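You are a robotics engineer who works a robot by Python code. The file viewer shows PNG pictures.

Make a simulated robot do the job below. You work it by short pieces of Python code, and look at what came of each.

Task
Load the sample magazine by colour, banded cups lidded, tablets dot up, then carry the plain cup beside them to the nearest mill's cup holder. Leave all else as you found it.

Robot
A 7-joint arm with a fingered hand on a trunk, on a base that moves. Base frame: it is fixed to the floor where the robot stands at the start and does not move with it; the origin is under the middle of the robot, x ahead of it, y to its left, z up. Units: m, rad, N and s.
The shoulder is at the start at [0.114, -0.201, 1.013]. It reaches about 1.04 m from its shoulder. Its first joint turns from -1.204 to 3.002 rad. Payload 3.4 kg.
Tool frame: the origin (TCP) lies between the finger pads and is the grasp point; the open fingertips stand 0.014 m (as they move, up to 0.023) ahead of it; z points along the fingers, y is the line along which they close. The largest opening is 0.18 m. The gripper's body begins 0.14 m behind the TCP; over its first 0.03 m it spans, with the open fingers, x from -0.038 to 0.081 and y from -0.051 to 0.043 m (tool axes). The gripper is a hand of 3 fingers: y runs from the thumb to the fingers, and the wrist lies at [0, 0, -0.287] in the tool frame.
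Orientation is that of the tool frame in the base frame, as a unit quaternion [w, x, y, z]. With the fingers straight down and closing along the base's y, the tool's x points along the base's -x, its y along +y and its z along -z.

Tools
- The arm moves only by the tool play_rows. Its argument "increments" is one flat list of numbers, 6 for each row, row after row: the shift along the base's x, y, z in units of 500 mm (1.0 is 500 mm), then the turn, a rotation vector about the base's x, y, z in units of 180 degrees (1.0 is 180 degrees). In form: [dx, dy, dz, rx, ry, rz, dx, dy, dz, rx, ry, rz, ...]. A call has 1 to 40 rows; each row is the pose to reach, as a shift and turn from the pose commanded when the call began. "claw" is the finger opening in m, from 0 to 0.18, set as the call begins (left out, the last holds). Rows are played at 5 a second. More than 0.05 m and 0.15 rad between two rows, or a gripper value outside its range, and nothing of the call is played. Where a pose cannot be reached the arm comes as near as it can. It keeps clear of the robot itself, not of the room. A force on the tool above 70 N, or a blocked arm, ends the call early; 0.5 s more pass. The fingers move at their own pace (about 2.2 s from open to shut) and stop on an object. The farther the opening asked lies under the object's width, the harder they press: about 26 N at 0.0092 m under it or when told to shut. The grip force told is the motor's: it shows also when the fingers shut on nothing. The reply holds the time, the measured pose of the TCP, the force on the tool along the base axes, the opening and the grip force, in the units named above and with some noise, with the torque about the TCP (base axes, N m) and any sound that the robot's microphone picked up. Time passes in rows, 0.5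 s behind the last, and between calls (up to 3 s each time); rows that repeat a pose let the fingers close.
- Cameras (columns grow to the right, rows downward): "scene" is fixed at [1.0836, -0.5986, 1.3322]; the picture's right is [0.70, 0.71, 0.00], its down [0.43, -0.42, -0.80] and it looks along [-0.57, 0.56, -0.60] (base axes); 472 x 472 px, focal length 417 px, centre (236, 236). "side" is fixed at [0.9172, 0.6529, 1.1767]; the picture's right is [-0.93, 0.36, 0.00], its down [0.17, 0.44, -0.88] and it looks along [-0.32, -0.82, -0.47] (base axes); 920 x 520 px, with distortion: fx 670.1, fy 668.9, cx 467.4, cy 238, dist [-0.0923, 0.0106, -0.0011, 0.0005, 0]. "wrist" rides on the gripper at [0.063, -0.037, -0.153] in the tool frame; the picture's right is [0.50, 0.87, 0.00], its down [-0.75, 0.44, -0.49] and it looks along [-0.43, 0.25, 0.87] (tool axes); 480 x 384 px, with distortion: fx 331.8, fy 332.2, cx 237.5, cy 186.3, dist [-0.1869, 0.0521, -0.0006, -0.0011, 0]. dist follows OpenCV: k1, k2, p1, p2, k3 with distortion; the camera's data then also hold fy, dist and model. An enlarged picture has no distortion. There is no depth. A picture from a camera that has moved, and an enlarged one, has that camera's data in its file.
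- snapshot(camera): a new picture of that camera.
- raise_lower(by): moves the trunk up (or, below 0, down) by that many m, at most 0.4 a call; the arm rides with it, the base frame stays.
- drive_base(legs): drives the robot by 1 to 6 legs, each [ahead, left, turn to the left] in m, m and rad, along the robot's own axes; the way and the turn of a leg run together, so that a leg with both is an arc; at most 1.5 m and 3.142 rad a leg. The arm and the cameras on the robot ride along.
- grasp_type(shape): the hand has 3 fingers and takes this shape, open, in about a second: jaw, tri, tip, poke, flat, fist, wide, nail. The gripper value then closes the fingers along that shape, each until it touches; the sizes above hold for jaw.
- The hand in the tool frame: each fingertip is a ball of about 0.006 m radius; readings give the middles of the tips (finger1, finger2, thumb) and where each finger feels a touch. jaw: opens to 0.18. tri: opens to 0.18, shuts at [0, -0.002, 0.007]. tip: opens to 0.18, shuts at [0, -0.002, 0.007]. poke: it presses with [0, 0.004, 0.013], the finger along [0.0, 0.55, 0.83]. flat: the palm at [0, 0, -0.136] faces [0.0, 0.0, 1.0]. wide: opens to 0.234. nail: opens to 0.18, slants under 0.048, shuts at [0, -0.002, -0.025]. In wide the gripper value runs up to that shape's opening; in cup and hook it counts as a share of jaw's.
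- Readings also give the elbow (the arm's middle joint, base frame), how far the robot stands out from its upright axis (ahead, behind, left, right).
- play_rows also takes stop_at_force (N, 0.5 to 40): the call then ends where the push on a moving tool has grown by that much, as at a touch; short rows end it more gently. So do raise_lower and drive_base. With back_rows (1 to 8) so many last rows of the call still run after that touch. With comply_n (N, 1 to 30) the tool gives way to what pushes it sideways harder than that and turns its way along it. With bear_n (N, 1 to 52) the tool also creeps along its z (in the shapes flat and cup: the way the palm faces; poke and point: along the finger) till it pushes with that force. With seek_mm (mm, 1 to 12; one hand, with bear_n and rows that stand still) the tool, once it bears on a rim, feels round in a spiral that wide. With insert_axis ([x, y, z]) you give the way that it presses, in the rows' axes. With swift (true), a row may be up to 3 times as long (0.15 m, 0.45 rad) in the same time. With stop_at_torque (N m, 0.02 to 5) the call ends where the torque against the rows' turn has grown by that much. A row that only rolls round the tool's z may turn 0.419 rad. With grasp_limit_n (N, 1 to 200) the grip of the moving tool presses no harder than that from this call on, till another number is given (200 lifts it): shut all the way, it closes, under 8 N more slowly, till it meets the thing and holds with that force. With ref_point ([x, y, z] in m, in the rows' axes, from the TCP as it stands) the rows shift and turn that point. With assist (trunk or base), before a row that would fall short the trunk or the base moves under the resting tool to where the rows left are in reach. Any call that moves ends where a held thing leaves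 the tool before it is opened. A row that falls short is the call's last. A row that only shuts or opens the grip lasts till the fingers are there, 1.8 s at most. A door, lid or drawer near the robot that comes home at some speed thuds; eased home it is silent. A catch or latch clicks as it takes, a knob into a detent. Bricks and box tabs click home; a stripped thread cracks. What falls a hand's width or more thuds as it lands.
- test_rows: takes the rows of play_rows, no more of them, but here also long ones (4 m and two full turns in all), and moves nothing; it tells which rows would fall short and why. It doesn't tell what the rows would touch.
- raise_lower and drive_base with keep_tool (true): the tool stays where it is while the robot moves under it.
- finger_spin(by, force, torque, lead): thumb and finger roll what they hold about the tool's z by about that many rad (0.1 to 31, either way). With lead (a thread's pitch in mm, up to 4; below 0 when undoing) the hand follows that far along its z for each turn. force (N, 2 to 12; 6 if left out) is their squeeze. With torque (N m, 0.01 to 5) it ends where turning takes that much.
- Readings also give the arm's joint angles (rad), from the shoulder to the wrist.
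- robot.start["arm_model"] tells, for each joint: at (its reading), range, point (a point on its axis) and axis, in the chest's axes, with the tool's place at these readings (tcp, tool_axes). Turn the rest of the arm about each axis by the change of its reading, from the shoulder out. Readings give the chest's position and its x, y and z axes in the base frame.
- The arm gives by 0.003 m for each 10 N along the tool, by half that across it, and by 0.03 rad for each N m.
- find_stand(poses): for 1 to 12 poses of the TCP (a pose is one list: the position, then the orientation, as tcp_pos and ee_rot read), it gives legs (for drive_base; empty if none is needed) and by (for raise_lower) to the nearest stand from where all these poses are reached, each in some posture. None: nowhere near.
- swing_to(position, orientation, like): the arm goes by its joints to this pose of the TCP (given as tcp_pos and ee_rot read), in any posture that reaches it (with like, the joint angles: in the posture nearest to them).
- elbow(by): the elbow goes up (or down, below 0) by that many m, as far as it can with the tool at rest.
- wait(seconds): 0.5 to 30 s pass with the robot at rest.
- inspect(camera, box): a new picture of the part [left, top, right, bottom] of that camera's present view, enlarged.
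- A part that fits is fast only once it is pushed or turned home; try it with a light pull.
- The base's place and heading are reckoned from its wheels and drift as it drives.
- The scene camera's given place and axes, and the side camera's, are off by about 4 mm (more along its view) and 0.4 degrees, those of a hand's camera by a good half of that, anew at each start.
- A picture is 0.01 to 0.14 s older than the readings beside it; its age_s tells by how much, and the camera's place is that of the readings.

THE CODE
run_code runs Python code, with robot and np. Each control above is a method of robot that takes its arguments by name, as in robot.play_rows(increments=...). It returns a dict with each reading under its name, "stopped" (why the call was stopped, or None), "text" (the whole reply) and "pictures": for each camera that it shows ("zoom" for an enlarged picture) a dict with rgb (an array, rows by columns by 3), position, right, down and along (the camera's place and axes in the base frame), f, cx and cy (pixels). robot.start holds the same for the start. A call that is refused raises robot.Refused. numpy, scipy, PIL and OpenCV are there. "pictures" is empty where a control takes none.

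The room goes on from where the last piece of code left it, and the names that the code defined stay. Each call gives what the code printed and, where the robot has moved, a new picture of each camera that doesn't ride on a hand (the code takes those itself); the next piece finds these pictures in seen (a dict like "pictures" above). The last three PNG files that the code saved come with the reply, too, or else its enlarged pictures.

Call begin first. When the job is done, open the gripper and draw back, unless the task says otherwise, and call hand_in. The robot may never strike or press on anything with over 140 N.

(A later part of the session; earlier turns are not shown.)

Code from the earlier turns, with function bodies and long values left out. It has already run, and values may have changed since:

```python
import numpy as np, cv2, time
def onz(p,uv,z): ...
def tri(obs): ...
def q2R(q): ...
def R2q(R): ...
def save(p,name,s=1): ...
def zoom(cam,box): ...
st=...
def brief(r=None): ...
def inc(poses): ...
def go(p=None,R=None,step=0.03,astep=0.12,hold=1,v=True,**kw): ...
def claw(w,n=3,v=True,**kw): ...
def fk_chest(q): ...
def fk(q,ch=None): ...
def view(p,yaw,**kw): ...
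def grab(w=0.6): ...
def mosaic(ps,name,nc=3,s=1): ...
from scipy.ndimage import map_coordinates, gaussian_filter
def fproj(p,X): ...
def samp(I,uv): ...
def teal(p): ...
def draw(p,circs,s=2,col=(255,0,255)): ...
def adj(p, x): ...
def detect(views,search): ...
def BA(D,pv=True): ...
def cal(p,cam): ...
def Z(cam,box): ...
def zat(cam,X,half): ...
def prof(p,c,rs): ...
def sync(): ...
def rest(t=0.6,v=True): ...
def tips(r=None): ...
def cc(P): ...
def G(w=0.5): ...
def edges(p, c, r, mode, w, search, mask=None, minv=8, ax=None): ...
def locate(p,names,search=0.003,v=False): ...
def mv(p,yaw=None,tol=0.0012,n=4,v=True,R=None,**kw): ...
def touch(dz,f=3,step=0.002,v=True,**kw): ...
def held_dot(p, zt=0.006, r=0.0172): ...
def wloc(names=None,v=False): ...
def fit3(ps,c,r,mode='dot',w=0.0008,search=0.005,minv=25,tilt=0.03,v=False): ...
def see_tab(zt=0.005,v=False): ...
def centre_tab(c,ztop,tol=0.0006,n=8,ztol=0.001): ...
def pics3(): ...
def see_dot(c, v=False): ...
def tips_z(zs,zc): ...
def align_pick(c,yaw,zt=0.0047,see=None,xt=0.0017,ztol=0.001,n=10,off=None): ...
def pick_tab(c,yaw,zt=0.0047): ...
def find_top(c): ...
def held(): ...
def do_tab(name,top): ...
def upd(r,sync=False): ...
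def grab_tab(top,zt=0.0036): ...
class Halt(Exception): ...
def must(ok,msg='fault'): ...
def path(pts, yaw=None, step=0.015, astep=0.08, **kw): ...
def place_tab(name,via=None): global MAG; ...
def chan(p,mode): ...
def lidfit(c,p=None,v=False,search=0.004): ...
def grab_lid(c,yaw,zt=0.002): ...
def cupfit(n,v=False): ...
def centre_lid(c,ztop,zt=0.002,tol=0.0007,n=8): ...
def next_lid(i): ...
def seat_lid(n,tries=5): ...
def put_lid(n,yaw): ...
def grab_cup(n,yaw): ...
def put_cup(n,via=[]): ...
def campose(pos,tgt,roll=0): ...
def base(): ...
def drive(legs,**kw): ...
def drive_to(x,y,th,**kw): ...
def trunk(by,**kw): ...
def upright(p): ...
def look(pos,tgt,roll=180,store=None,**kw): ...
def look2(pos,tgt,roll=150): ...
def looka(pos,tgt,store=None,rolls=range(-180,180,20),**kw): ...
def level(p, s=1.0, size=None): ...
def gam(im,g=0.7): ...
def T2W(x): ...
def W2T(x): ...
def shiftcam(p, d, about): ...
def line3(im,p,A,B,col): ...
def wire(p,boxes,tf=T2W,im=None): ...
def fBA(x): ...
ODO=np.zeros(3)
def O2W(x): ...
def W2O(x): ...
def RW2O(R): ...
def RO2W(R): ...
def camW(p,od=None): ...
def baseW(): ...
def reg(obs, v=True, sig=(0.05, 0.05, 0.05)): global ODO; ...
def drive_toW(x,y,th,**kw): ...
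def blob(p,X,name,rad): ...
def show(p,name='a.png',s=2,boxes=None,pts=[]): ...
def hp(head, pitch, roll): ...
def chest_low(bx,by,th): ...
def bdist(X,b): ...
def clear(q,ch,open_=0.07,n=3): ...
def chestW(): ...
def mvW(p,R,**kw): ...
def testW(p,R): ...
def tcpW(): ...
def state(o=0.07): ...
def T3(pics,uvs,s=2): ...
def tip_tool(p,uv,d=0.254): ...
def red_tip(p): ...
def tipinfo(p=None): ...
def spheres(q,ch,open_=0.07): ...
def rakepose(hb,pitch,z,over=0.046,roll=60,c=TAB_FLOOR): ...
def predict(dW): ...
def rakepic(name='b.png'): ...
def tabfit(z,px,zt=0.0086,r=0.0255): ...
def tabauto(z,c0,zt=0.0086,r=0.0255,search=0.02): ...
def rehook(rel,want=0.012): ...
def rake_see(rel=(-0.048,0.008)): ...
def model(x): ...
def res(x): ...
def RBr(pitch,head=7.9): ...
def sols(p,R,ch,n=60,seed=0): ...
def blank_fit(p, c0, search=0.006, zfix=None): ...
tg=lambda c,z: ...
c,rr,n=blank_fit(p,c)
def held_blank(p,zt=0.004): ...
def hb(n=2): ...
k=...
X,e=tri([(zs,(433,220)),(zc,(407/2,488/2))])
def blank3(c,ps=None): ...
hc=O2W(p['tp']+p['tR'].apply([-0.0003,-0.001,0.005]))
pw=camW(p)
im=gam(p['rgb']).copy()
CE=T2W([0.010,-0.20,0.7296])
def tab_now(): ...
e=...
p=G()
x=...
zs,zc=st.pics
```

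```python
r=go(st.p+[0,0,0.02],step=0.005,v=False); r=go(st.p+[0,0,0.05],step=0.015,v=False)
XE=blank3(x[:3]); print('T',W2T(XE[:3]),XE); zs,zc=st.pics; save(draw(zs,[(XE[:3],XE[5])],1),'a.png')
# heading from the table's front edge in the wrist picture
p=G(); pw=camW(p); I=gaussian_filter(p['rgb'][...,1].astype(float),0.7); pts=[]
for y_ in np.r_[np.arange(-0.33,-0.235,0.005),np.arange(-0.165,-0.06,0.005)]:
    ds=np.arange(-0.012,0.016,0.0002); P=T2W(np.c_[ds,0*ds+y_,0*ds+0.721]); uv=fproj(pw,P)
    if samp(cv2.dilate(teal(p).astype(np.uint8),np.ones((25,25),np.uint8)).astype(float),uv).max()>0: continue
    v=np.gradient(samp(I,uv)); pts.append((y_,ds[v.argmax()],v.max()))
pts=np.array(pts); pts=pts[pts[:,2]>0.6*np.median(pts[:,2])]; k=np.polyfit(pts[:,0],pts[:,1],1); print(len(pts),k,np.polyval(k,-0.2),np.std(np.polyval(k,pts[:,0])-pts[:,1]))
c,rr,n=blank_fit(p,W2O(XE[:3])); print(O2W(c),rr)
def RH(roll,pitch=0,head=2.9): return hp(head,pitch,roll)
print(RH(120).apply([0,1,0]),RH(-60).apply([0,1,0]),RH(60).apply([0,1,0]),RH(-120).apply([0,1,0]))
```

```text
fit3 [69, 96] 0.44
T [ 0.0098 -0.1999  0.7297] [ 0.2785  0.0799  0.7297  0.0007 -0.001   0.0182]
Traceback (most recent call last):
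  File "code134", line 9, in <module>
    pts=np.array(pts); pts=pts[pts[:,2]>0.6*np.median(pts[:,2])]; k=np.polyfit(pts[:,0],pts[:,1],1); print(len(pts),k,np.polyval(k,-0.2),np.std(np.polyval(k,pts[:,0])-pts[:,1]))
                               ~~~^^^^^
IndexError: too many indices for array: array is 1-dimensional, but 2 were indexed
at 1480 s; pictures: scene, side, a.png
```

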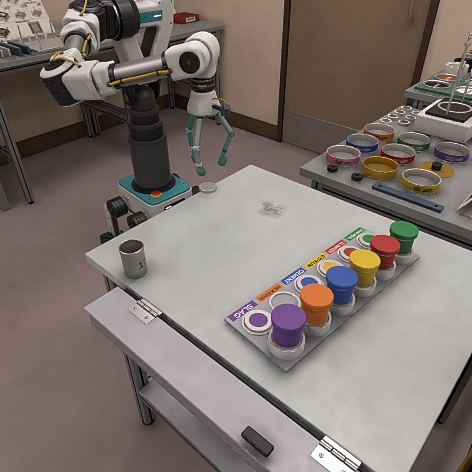

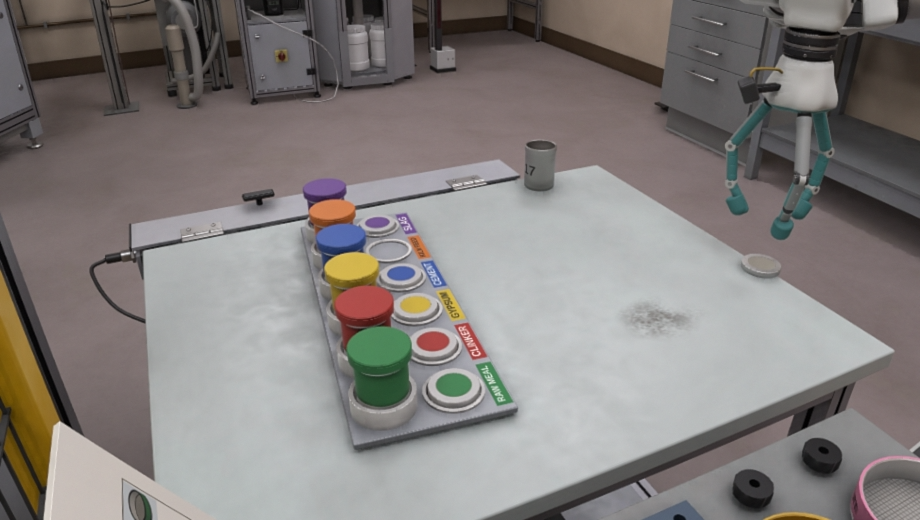

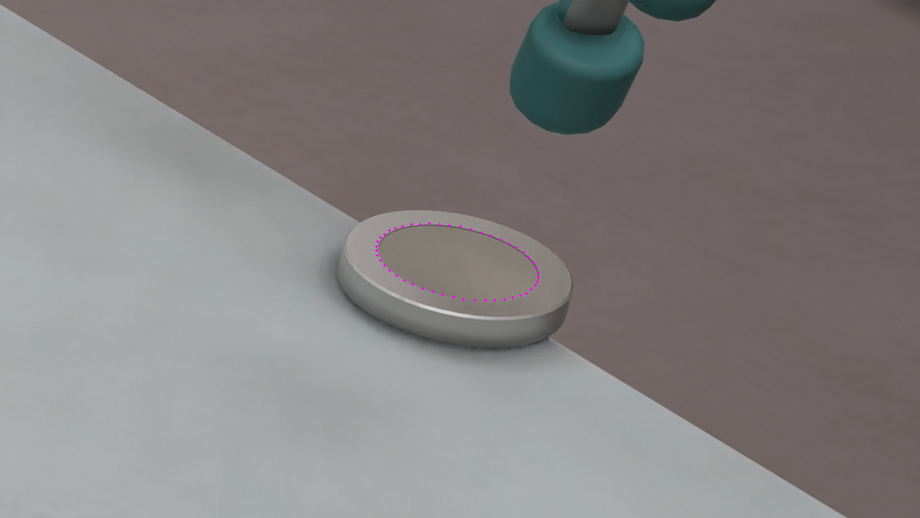

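```python
def RH(roll,pitch=0,head=2.9): return hp(head,pitch,roll)
for ro in (120,-60,60,-120): print(ro,RH(ro).apply([0,1,0]))
r=go(st.p+[0,0,0.04],step=0.015,v=False)
b=baseW(); drive_toW(-0.53,b[1],b[2]); state(0.06)
ch=chestW(); PE=T2W([-0.016,-0.2,0.728])
for ro in (120,-120):
  if RH(ro).apply([0,1,0])[2]>0.9:
    RO=ro
    for q in sols(PE,RH(ro),ch,n=40): print(q.round(2),fk(q,ch)[2][3].round(2),clear(q,ch,0.03,1))
```

```text
120 [-0. -0.  1.]
-60 [ 0.  0. -1.]
60 [ 0.0438 -0.8649  0.5   ]
-120 [-0.0438  0.8649 -0.5   ]
base [-0.5511, 0.3231, -0.189] tcp [0.0381, -0.0045, 0.8454] None []
tcpW [0.109  0.0791 0.8454] q [ 1.58  0.73 -1.16  1.41 -1.76  1.83 -0.43] clear [(0.174, 'm_top', 'finger'), (0.205, 'm_apron', 'finger'), (0.224, 'm_legFL', 'finger')]
[ 1.4   0.75 -2.21  1.48 -0.85 -1.16  2.57] [-0.19 -0.15  0.97] [(0.002, 'm_top', 'finger')]
[ 1.54  0.7  -2.16  1.75  2.51  1.25 -0.86] [-0.16 -0.14  1.01] [(0.002, 'm_top', 'finger')]
[ 0.98  0.82 -1.56  1.45 -1.08 -0.9   2.36] [-0.25 -0.16  0.89] [(0.002, 'm_top', 'finger')]
[ 1.    0.84 -1.39  1.77  2.35  0.93 -1.22] [-0.25 -0.17  0.91] [(0.002, 'm_top', 'finger')]
[ 0.55  0.67 -0.85  1.43 -1.34 -0.57  2.17] [-0.33 -0.12  0.8 ] [(0.002, 'm_top', 'finger')]
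[ 0.52  0.68 -0.67  1.77  2.35  0.58 -1.63] [-0.33 -0.13  0.81] [(0.002, 'm_top', 'finger')]
[ 0.35  0.42 -0.38  1.43 -1.65 -0.25  2.11] [-0.37 -0.05  0.75] [(0.002, 'm_top', 'finger')]
[ 0.33  0.43 -0.24  1.72  2.68  0.28 -2.25] [-0.38 -0.06  0.75] [(0.002, 'm_top', 'finger')]
[ 0.29  0.27 -0.08  1.5  -2.46  0.02  2.73] [-0.39 -0.    0.73] [(0.002, 'm_top', 'finger')]
[ 0.27 -0.08 -0.02  1.67  0.21 -0.19 -0.28] [-0.39  0.13  0.71] [(0.002, 'm_top', 'finger')]
[ 0.28 -0.04  0.06  1.44 -1.26  0.12  1.22] [-0.39  0.11  0.71] [(0.002, 'm_top', 'finger')]
[ 0.28 -0.17  0.09  1.73  0.49 -0.29 -0.65] [-0.39  0.16  0.72] [(0.002, 'm_top', 'finger')]
at 1483 s; pictures: scene, side
```

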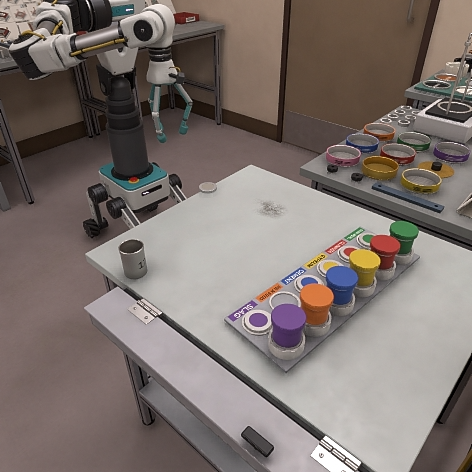

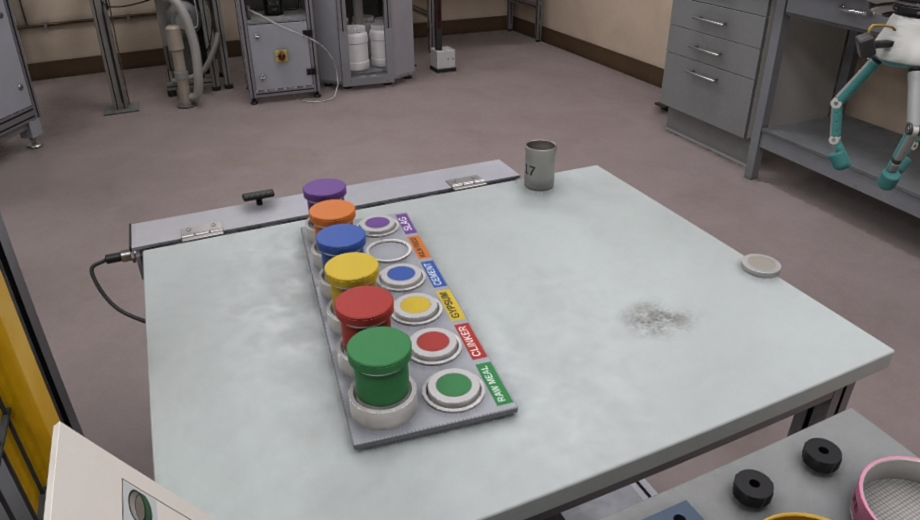

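```python
P0=np.array([0.14,0.073,0.78])
def testpath(poses):
    rows=[]; p0,R0=st.p,st.R
    r=robot.test_rows(increments=inc([(W2O(p),RW2O(R)) for p,R in poses])); return r['text']
tx=testW(P0,RH(0)); print(tx)
if 'every row' in tx:
    r=go(W2O(P0),RW2O(RH(0)),step=0.02,astep=0.08,claw=0.04); state(0.04)
    for ro in (-120,-240):
        tx=testW(P0,RH(ro)); print(tx)
        if 'every row' not in tx: break
        r=go(W2O(P0),RW2O(RH(ro)),astep=0.14); state(0.04)
```

```text
would fall short: row 1 (row 1: joint 5 at its end (1 is at the shoulder); short by 0.022 m and 0.489 rad; another posture of the arm reaches the last pose; with assist the robot looks for a place from which the rows are in reach)
at 1483 s; pictures: scene, side
```

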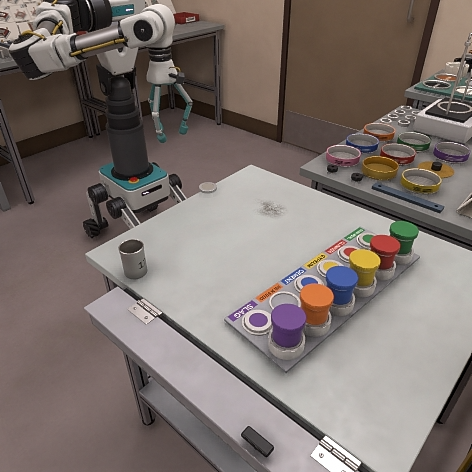

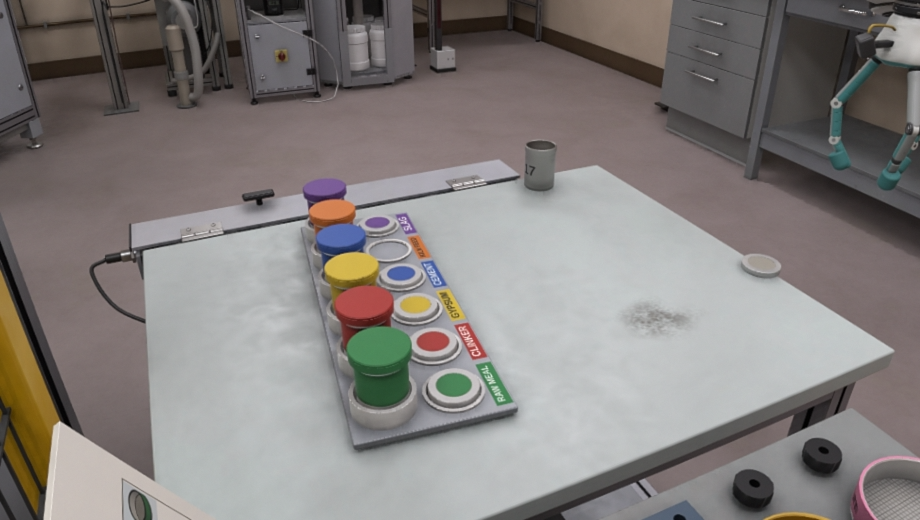

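```python
r=go(W2O([0.05,0.07,0.90]),step=0.02,v=False,claw=0.04); state(0.04)
P0=np.array([0.10,0.07,0.90])
r=robot.swing_to(position=[float(a) for a in W2O(P0)],orientation=R2q(RW2O(RH(120))),like=[1.0,0.8,-1.4,2.0,-1.0,-0.9,2.4]); upd(r,True); st.Rg=st.R; brief(); state(0.04)
print([l for l in r['text'].split('\n') if 'allow' in l or 'elbow' in l])
```

```text
tcpW [0.051  0.0723 0.9012] q [ 1.76  0.86 -1.32  1.6  -1.56  1.82 -0.31] clear [(0.257, 'm_top', 'finger'), (0.288, 'm_apron', 'finger'), (0.306, 'm_legFL', 'finger')]
t 1489.1 pos [0.0285, -0.0128, 0.9] dp [0. 0. 0.] dR [0. 0. 0.] F [0.3, 0.2, -0.1] T [0.03, -0.03, 0.03] gap 0.0409 gf 0.1 stop None
tcpW [0.101  0.0693 0.9   ] q [ 1.32  1.22 -1.92  2.26 -0.84 -1.21  2.05] clear [(0.212, 'm_top', 'finger'), (0.243, 'm_apron', 'finger'), (0.28, 'm_legFL', 'finger')]
['elbow: [-0.4418, -0.2594, 1.0136]']
at 1489 s; pictures: scene, side
```

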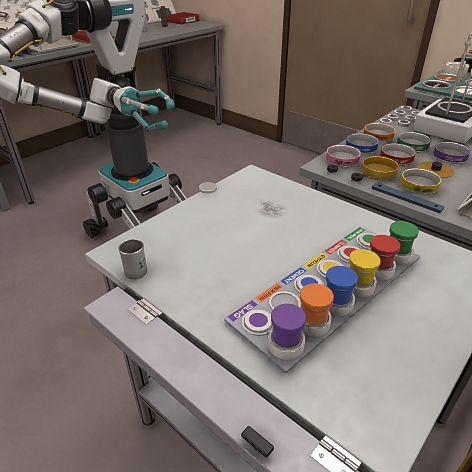

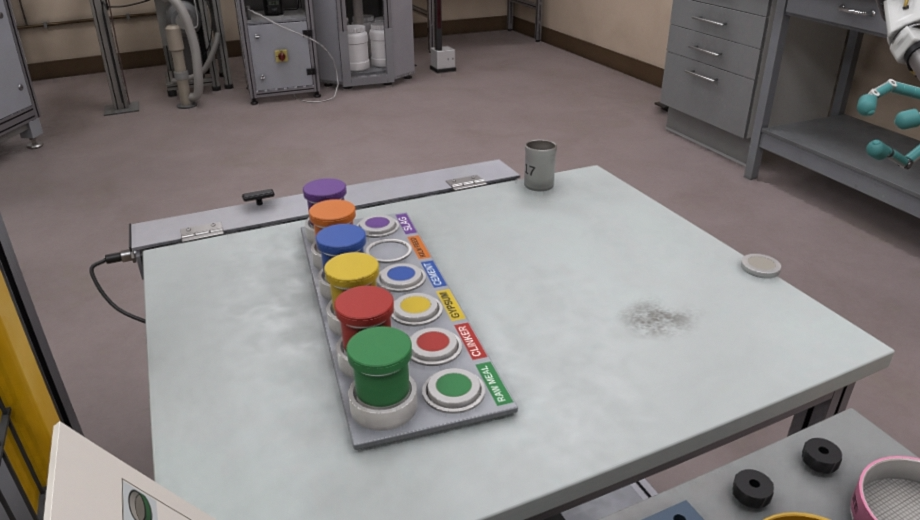

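```python
PRE=T2W([-0.065,-0.2,0.7285]); print(testW(PRE,RH(120)))
mvW(PRE,RH(120),n=3,step=0.02,claw=0.04); state(0.04)
PR=T2W([0.10,-0.2,0.79])
print(testpath([(T2W([-0.015,-0.2,0.7285]),RH(120)),(T2W([-0.015,-0.2,0.79]),RH(120)),(PR,RH(120,15)),(PR,RH(180,15)),(PR,RH(240,15)),(PR,RH(299,15)),(T2W([0.10,-0.2,0.745]),RH(299,22))]))
p=G(); c0=T2W([-0.035,-0.2,0.7285]); zs=zat('side',c0,60); zc=zat('scene',c0,40)
TP=O2W(tips())
save(draw(zs,[(t,0.002) for t in TP],1),'a.png'); save(draw(zc,[(t,0.002) for t in TP],2),'b.png')
save(gam(draw(camW(p),[(XE[:3],0.0255),(XE[:3]-[0,0,0.0086],0.0255)],2)),'c.png')
```

```text
every row is in reach
t 1493.0 pos [0.1308, -0.0227, 0.7286] dp [-0.1  1.3  0.1] dR [-0.003  0.001  0.002] F [-0.6, 0.0, 0.3] T [0.0, 0.0, 0.0] gap 0.0409 gf 0.1 stop None
tcpW [0.2034 0.0773 0.7286] q [ 1.2   0.88 -1.95  1.62 -0.98 -1.14  2.41] clear [(0.053, 'm_top', 'finger'), (0.072, 'm_apron', 'finger'), (0.136, 'm_legFL', 'finger')]
every row is in reach
fingertips at the last pose, as now bent (base frame): [[0.292, -0.067, 0.73], [0.298, -0.022, 0.731], [0.31, -0.047, 0.767]]
at 1494 s; pictures: scene, side, a.png, b.png, c.png
```

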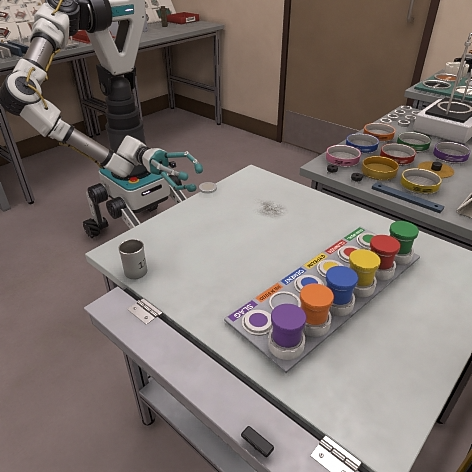

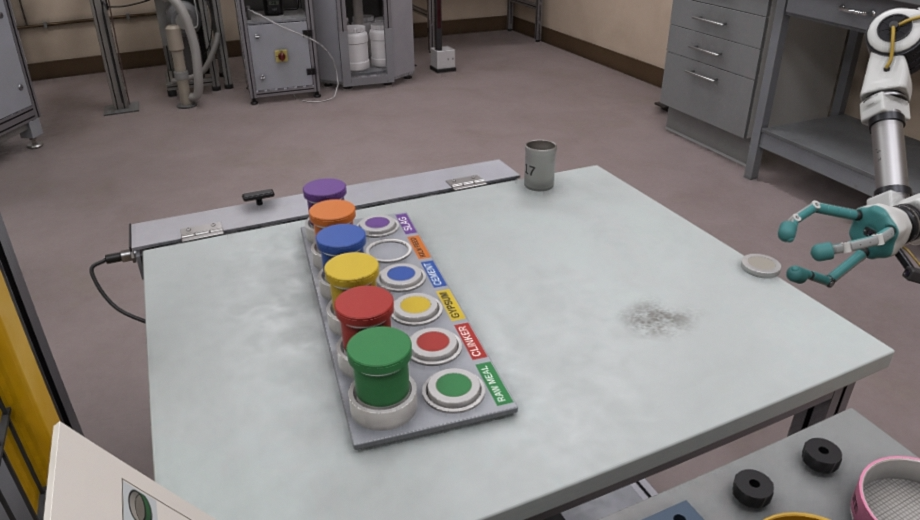

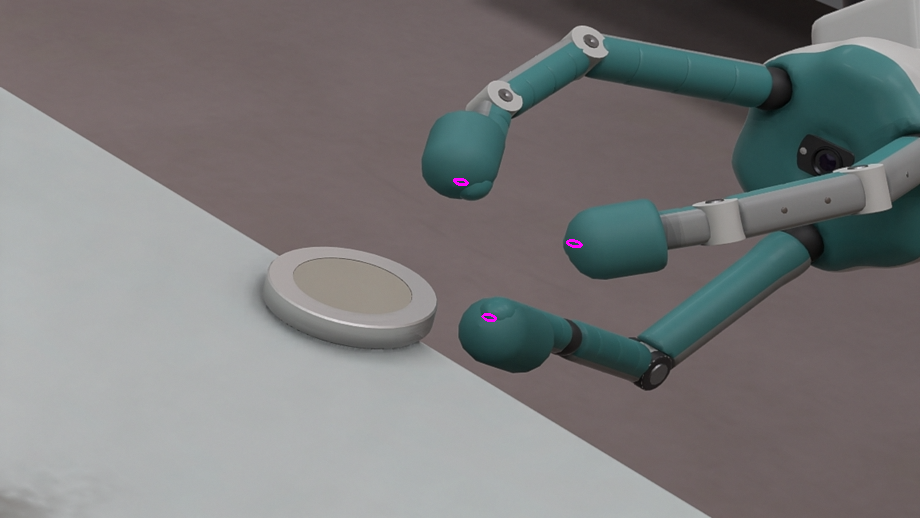

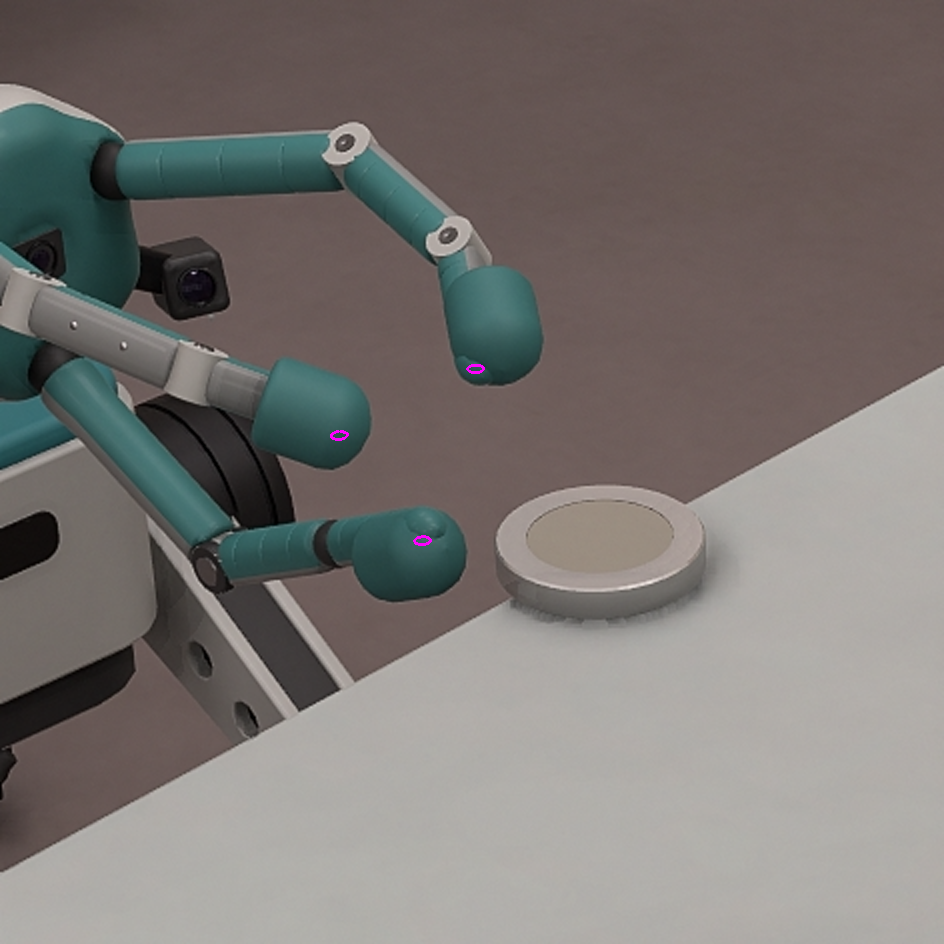

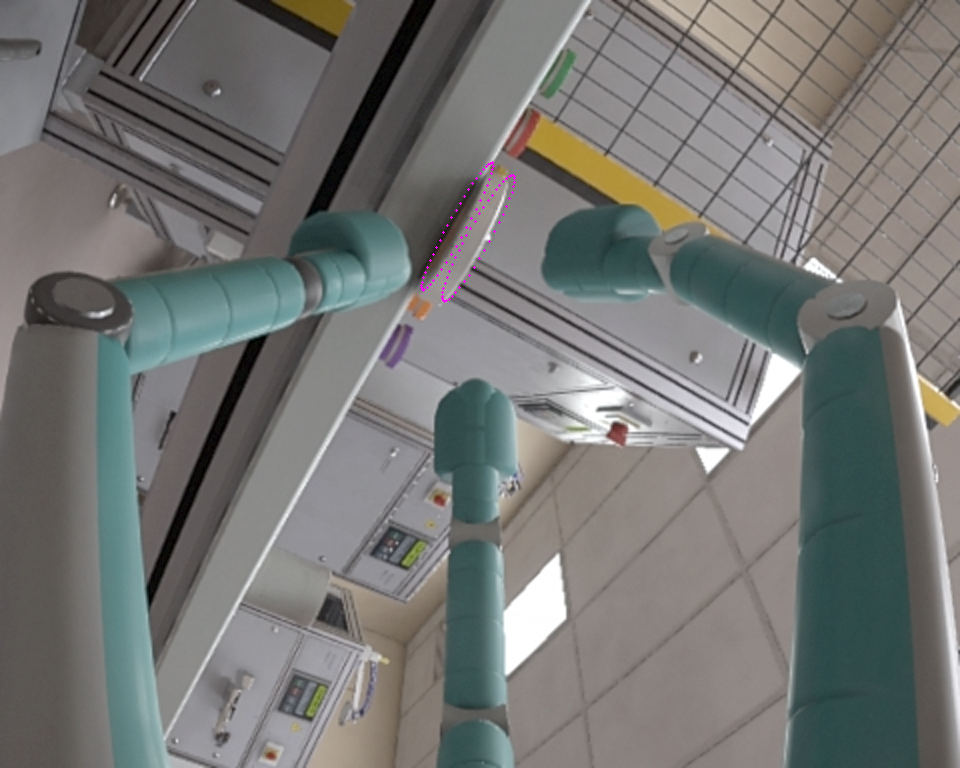

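```python
AT_=T2W([1,0,0])-T2W([0,0,0])
mvW(T2W([-0.024,-0.2,0.7295]),RH(120),n=3,step=0.006,stop_at_force=3,tol=0.0008)
def look3(c0=None,hs=40):
    p=G(); c0=T2W([0.0,-0.2,0.727]) if c0 is None else c0; zs=zat('side',c0,hs); zc=zat('scene',c0,hs*0.7); zw=zoom('wrist',[150,70,350,230])
    mosaic([cv2.resize(zs['rgb'],(682,384),interpolation=cv2.INTER_AREA)[:,101:581],cv2.resize(zc['rgb'],(480,480))[48:432],gam(zw['rgb'])],'a.png',3); st.pics=(zs,zc); return p
r=go(W2O(O2W(st.p)+AT_*0.014),step=0.001,stop_at_force=2); print('T',W2T(tcpW()))
XT=W2T(tcpW())[0]
mvW(T2W([XT-0.0015,-0.2,0.7295]),RH(120),n=2,step=0.003,tol=0.0008); print('T',W2T(tcpW()))
claw(0.028,n=4,grasp_limit_n=8); x=blank3(XE[:3]); print('tab',W2T(x[:3]),x[3:]); p=look3()
```

```text
t 1497.0 pos [0.1718, -0.0287, 0.7301] dp [0.2 0.4 0.6] dR [-0.     0.     0.003] F [0.3, 1.2, 0.0] T [-0.02, 0.03, 0.01] gap 0.0409 gf 0.1 stop None
t 1500.6 pos [0.1836, -0.0326, 0.7286] dp [-1.9 -1.8 -0.9] dR [0.002 0.002 0.003] F [-0.5, 0.2, 0.0] T [-0.01, 0.02, 0.01] gap 0.041 gf 0.0 stop None touch: [-, -, [0.0042, -0.0284, 0.0143]]
T [-0.0117 -0.202   0.7286]
t 1501.8 pos [0.1807, -0.031, 0.7292] dp [-1.7 -0.6 -0.3] dR [-0.     0.     0.003] F [0.6, -0.6, 0.4] T [-0.01, 0.0, 0.0] gap 0.041 gf 0.1 stop None
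T [-0.0147 -0.2008  0.7292]
t 1503.4 pos [0.1806, -0.0311, 0.7292] dp [-1.8 -0.7 -0.3] dR [-0.     0.     0.003] F [-0.7, -0.2, 0.4] T [0.01, -0.03, 0.0] gap 0.027 gf 0.1 stop None
fit3 [70, 60] 0.61
tab [ 0.0098 -0.1998  0.7298] [-0.0045  0.0032  0.0182]
at 1504 s; pictures: scene, side, a.png
```

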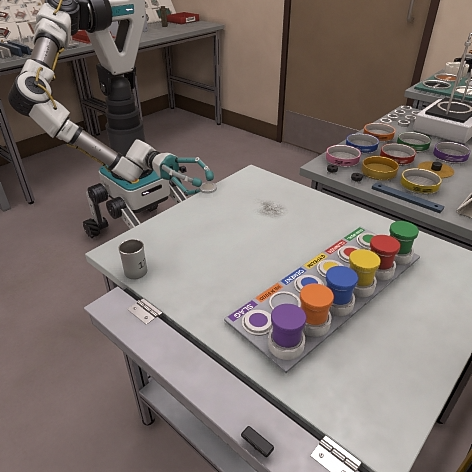

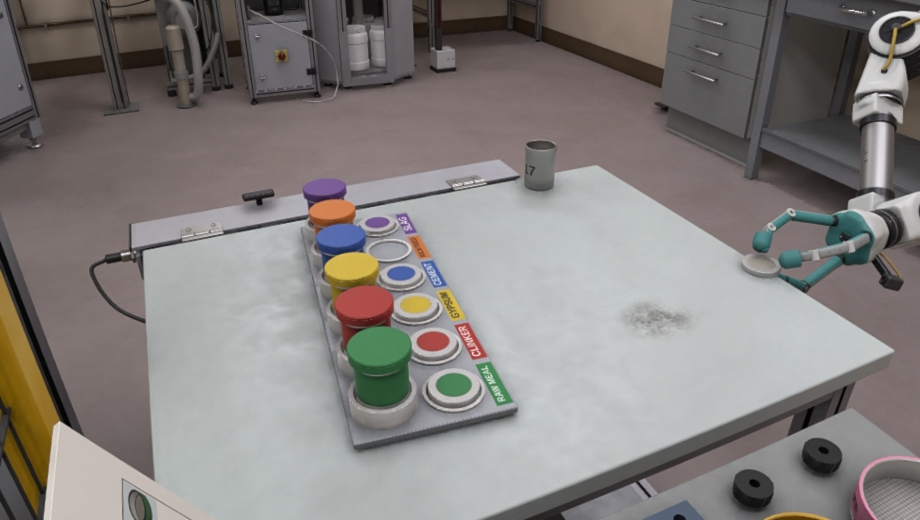

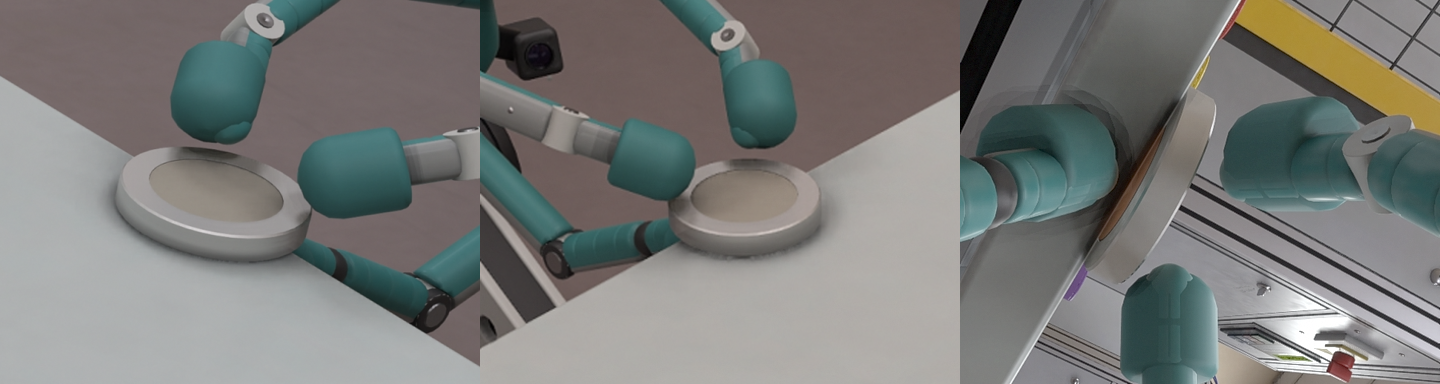

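```python
FACE=0.0022; RP=RH(120,13)
claw(0.034,n=3,v=False)
go(W2O(T2W([-0.020,-0.2,0.731])),RW2O(RH(120)),step=0.004,v=False)
go(W2O(T2W([-0.020,-0.2,0.7325])),RW2O(RP),astep=0.05,stop_at_force=3,v=False)
mvW(T2W([FACE-0.0115,-0.2,0.7312]),RP,n=4,step=0.003,tol=0.0008,stop_at_force=3); print('T',W2T(tcpW()))
claw(0.024,n=4,grasp_limit_n=8); print('T',W2T(tcpW())); x=blank3(XE[:3]); print('tab',W2T(x[:3]),x[3:]); p=look3()
```

```text
t 1510.4 pos [0.1862, -0.0309, 0.7308] dp [-0.  -0.  -0.4] dR [ 0.003 -0.003  0.001] F [-0.6, 0.5, 0.0] T [-0.01, 0.01, 0.01] gap 0.0336 gf 0.1 stop None
T [-0.0093 -0.2     0.7308]
t 1511.6 pos [0.1862, -0.0309, 0.7309] dp [-0.  -0.  -0.3] dR [ 0.003 -0.003  0.001] F [0.8, -0.8, -1.1] T [-0.01, -0.01, 0.0] gap 0.0255 gf 0.1 stop None
T [-0.0093 -0.2     0.7309]
fit3 [73, 35] 0.67
tab [ 0.0097 -0.1998  0.7297] [-0.0032 -0.0013  0.0182]
at 1512 s; pictures: scene, side, a.png
```

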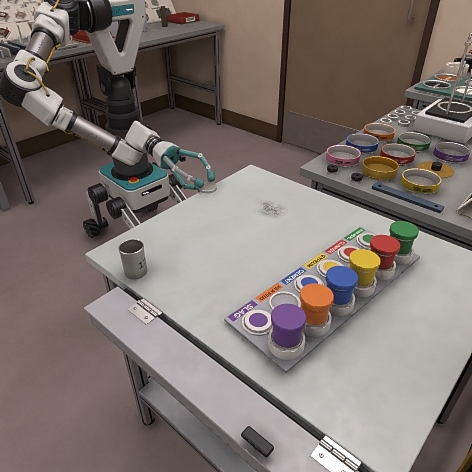

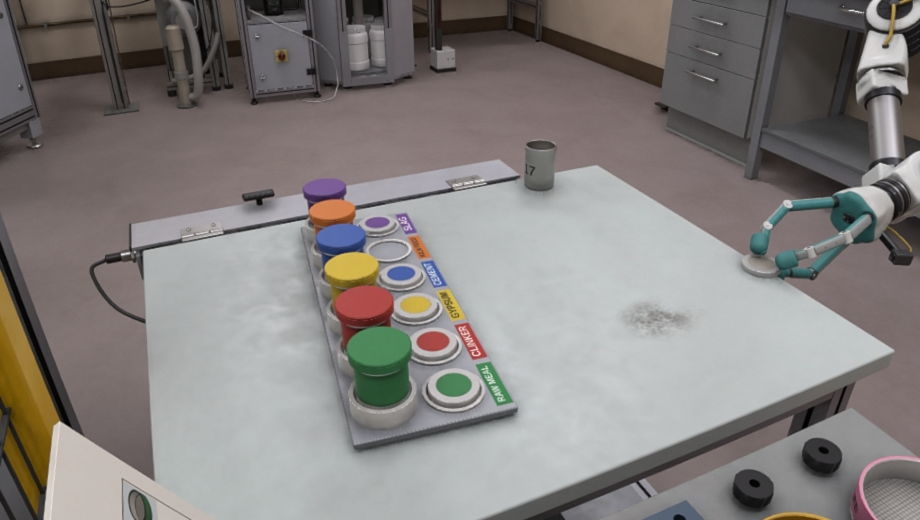

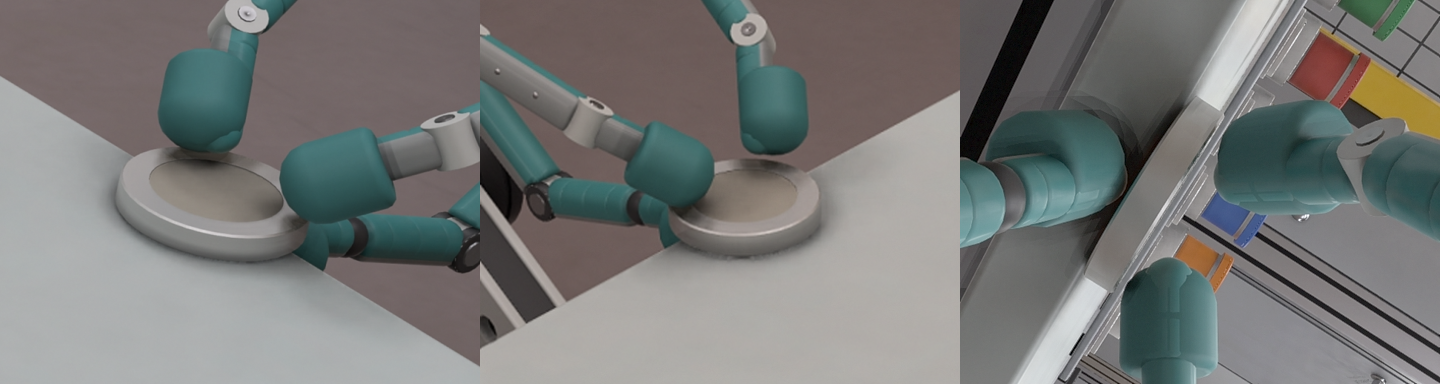

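```python
def tch():
    out=[]
    for t in st.r.get('touch',[]) or []:
        if t is None or isinstance(t,str): out.append(None)
        else: out.append(W2T(O2W(np.array(st.r['tcp_pos'])+q2R(st.r['ee_rot']).apply(t))))
    return out
claw(0.019,n=4,grasp_limit_n=6); print(tch())
claw(0.0,n=6,grasp_limit_n=6); 
x=blank3(XE[:3]); xt=W2T(x[:3]); print('tab',xt,x[3:])
for t in tch(): print(None if t is None else (t-xt,round(np.linalg.norm((t-xt)[:2]),4)))
p=look3(); print(st.r['fingertips'])
```

```text
t 1513.6 pos [0.1864, -0.0311, 0.731] dp [ 0.2 -0.2 -0.2] dR [ 0.003 -0.003  0.001] F [0.1, 0.3, -0.3] T [0.03, 0.01, -0.01] gap 0.0182 gf 0.1 stop None
[]
t 1515.2 pos [0.1865, -0.0311, 0.7312] dp [ 0.3 -0.2  0. ] dR [ 0.001 -0.003 -0.001] F [0.3, -1.2, 0.5] T [0.05, -0.01, 0.0] gap 0.0098 gf 5.6 stop None touch: [-, -, [0.0002, -0.0109, 0.0063]]
fit3 [40, 31] 0.45
tab [ 0.0098 -0.1999  0.7296] [-0.0087  0.0018  0.0182]
None
None
(array([-0.015 , -0.0001, -0.0104]), np.float64(0.015))
[[0.0042, 0.0027, 0.0063], [-0.0052, 0.0026, 0.0077], [0.0001, -0.0147, 0.007]]
at 1516 s; pictures: scene, side, a.png
```

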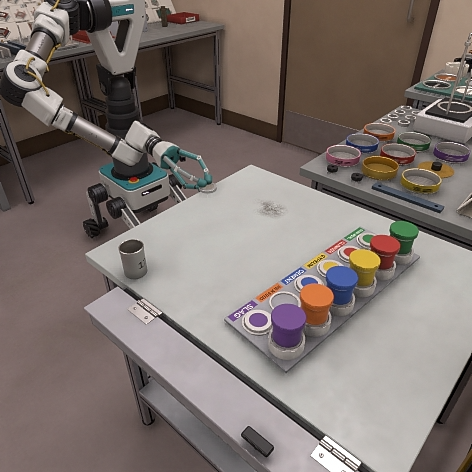

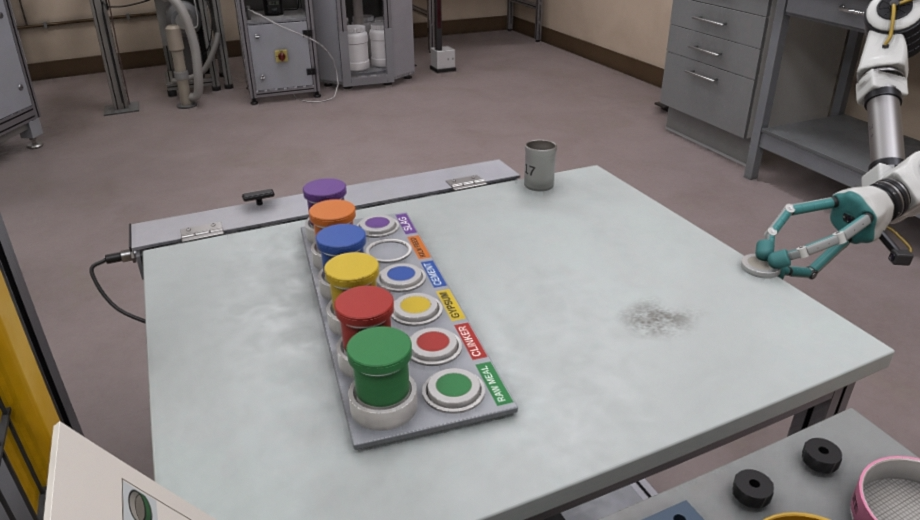

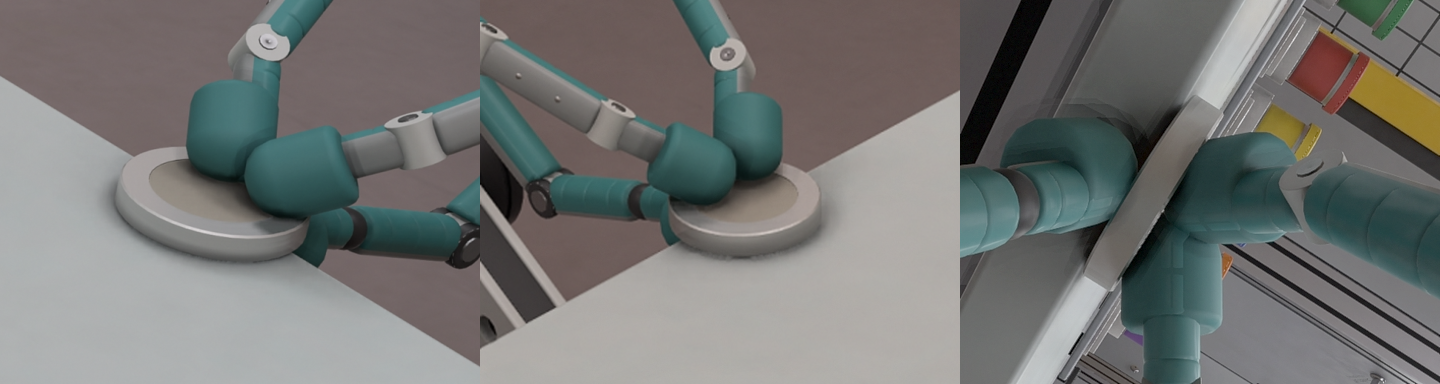

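```python
claw(0.026,n=4,v=False)
mvW(T2W([FACE-0.0118,-0.2,0.7278]),RP,n=4,step=0.002,tol=0.0007,stop_at_force=3); print('T',W2T(tcpW()))
claw(0.0,n=8,grasp_limit_n=6); 
x=blank3(XE[:3]); xt=W2T(x[:3]); print('tab',xt,x[3:])
for t in tch(): print(None if t is None else (t-xt,round(np.linalg.norm((t-xt)[:2]),4)))
p=look3(); print(st.r['fingertips'])
```

```text
t 1520.8 pos [0.1867, -0.0315, 0.7284] dp [ 0.8 -0.6  0.6] dR [-0.006  0.003 -0.008] F [0.6, -0.6, -0.5] T [0.0, 0.01, -0.03] gap 0.0276 gf 0.1 stop None
T [-0.0087 -0.2005  0.7284]
t 1523.2 pos [0.1863, -0.0312, 0.7295] dp [ 0.4 -0.3  1.7] dR [-0.005 -0.004 -0.005] F [0.3, 0.1, 2.6] T [0.02, -0.06, 0.03] gap 0.008 gf 5.7 stop None touch: [-, -, [-0.0002, -0.0087, 0.0062]]
fit3 [36, 30] 0.4
tab [ 0.0096 -0.1997  0.7296] [-0.007   0.0038  0.018 ]
None
None
(array([-0.0147, -0.0008, -0.01  ]), np.float64(0.0147))
[[0.0038, 0.0046, 0.0074], [-0.004, 0.0056, 0.0085], [-0.0001, -0.0128, 0.0075]]
at 1524 s; pictures: scene, side, a.png
```

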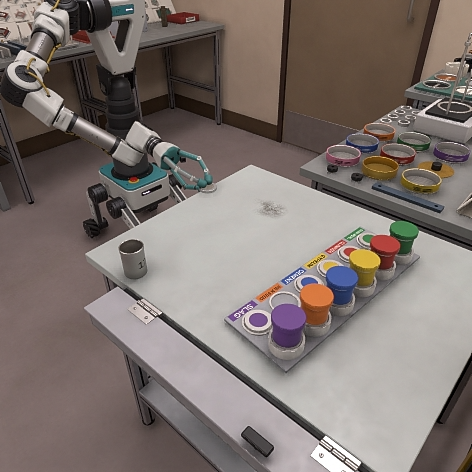

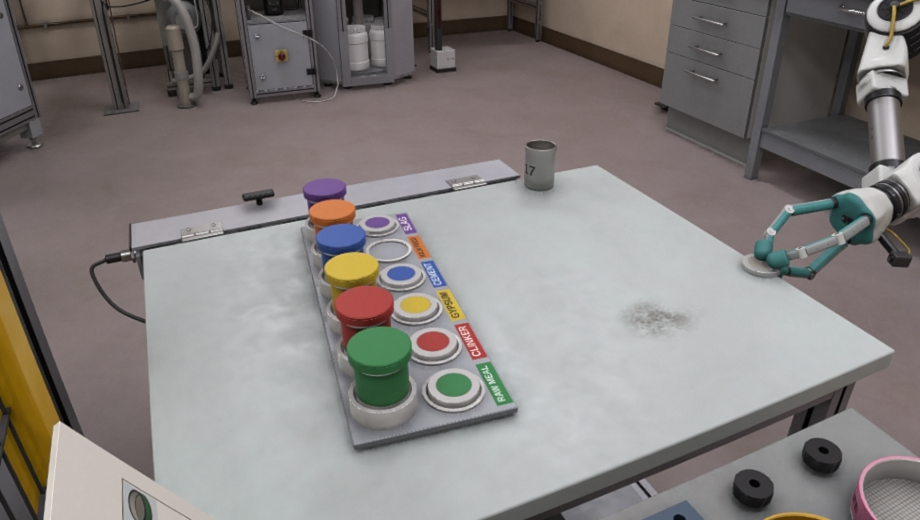

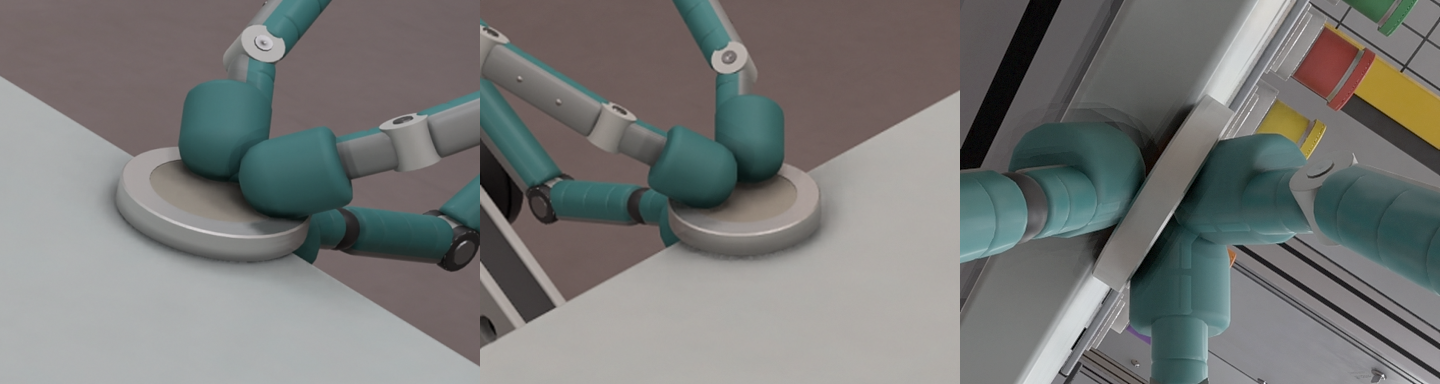

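```python
r=go(st.p+[0,0,0.002],hold=2); claw(0.0,n=4,grasp_limit_n=10)
x=blank3(XE[:3]); print('tab',W2T(x[:3]),x[3:],st.r['fingertips'])
r=go(st.p+[0,0,0.005],step=0.002,hold=2,stop_at_force=4)
def tab3(c,tilt=0.2,mode='dark',r=0.018):
    zs=zat('side',c,45); zc=zat('scene',c,40); st.pics=(zs,zc)
    return fit3([zs,zc],np.array(c),r,mode=mode,w=0.0008,search=0.004,minv=12 if mode=='dark' else 25,v=True,tilt=tilt)
x=tab3(XE[:3]+[0,0,0.005]); print('tab',W2T(x[:3]),x[3:],st.r['fingertips']); rest(5)
x=tab3(x[:3]); print('tab',W2T(x[:3]),x[3:],st.r['fingertips']); p=look3()
```

```text
t 1524.4 pos [0.1864, -0.0312, 0.7297] dp [ 0.5 -0.3 -0.1] dR [-0.007 -0.002 -0.005] F [0.1, 0.7, 2.8] T [-0.04, -0.05, 0.0] gap 0.008 gf 5.8 stop None touch: [-, -, [0.0, -0.0083, 0.0072]]
t 1525.3 pos [0.1862, -0.031, 0.7298] dp [ 0.3 -0.1  0. ] dR [-0.007 -0.002 -0.005] F [0.4, -0.3, 2.6] T [0.0, -0.14, -0.02] gap 0.0089 gf 10.2 stop None touch: [-, -, [0.0, -0.0089, 0.0059]]
fit3 [37, 31] 0.4
tab [ 0.009  -0.1996  0.7295] [-0.0066  0.001   0.0181] [[0.0038, 0.0046, 0.0074], [-0.0033, 0.005, 0.0075], [0.0008, -0.0127, 0.0054]]
t 1527.0 pos [0.1853, -0.0313, 0.7335] dp [-0.6 -0.4 -1.3] dR [-0.005  0.    -0.005] F [0.1, 0.4, -0.8] T [0.02, -0.03, -0.01] gap 0.009 gf 10.3 stop None touch: [-, -, [-0.0002, -0.0089, 0.0056]]
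fit3 [53, 53] 0.46
tab [ 0.0089 -0.1988  0.7323] [0.103  0.0192 0.018 ] [[0.0049, 0.0037, 0.0076], [-0.0033, 0.005, 0.0075], [0.0005, -0.0116, 0.0066]]
t 1532.0 pos [0.1855, -0.0316, 0.7338] dp [-0.4 -0.7 -1. ] dR [-0.005  0.    -0.005] F [0.1, 0.5, -0.7] T [-0.01, -0.01, 0.0] gap 0.009 gf 10.5 stop None touch: [-, -, [-0.0004, -0.0088, 0.0056]]
fit3 [50, 52] 0.42
tab [ 0.0091 -0.1989  0.7324] [0.1108 0.0198 0.018 ] [[0.0049, 0.0037, 0.0076], [-0.0045, 0.0044, 0.007], [0.0005, -0.0116, 0.0066]]
at 1533 s; pictures: scene, side, a.png
```

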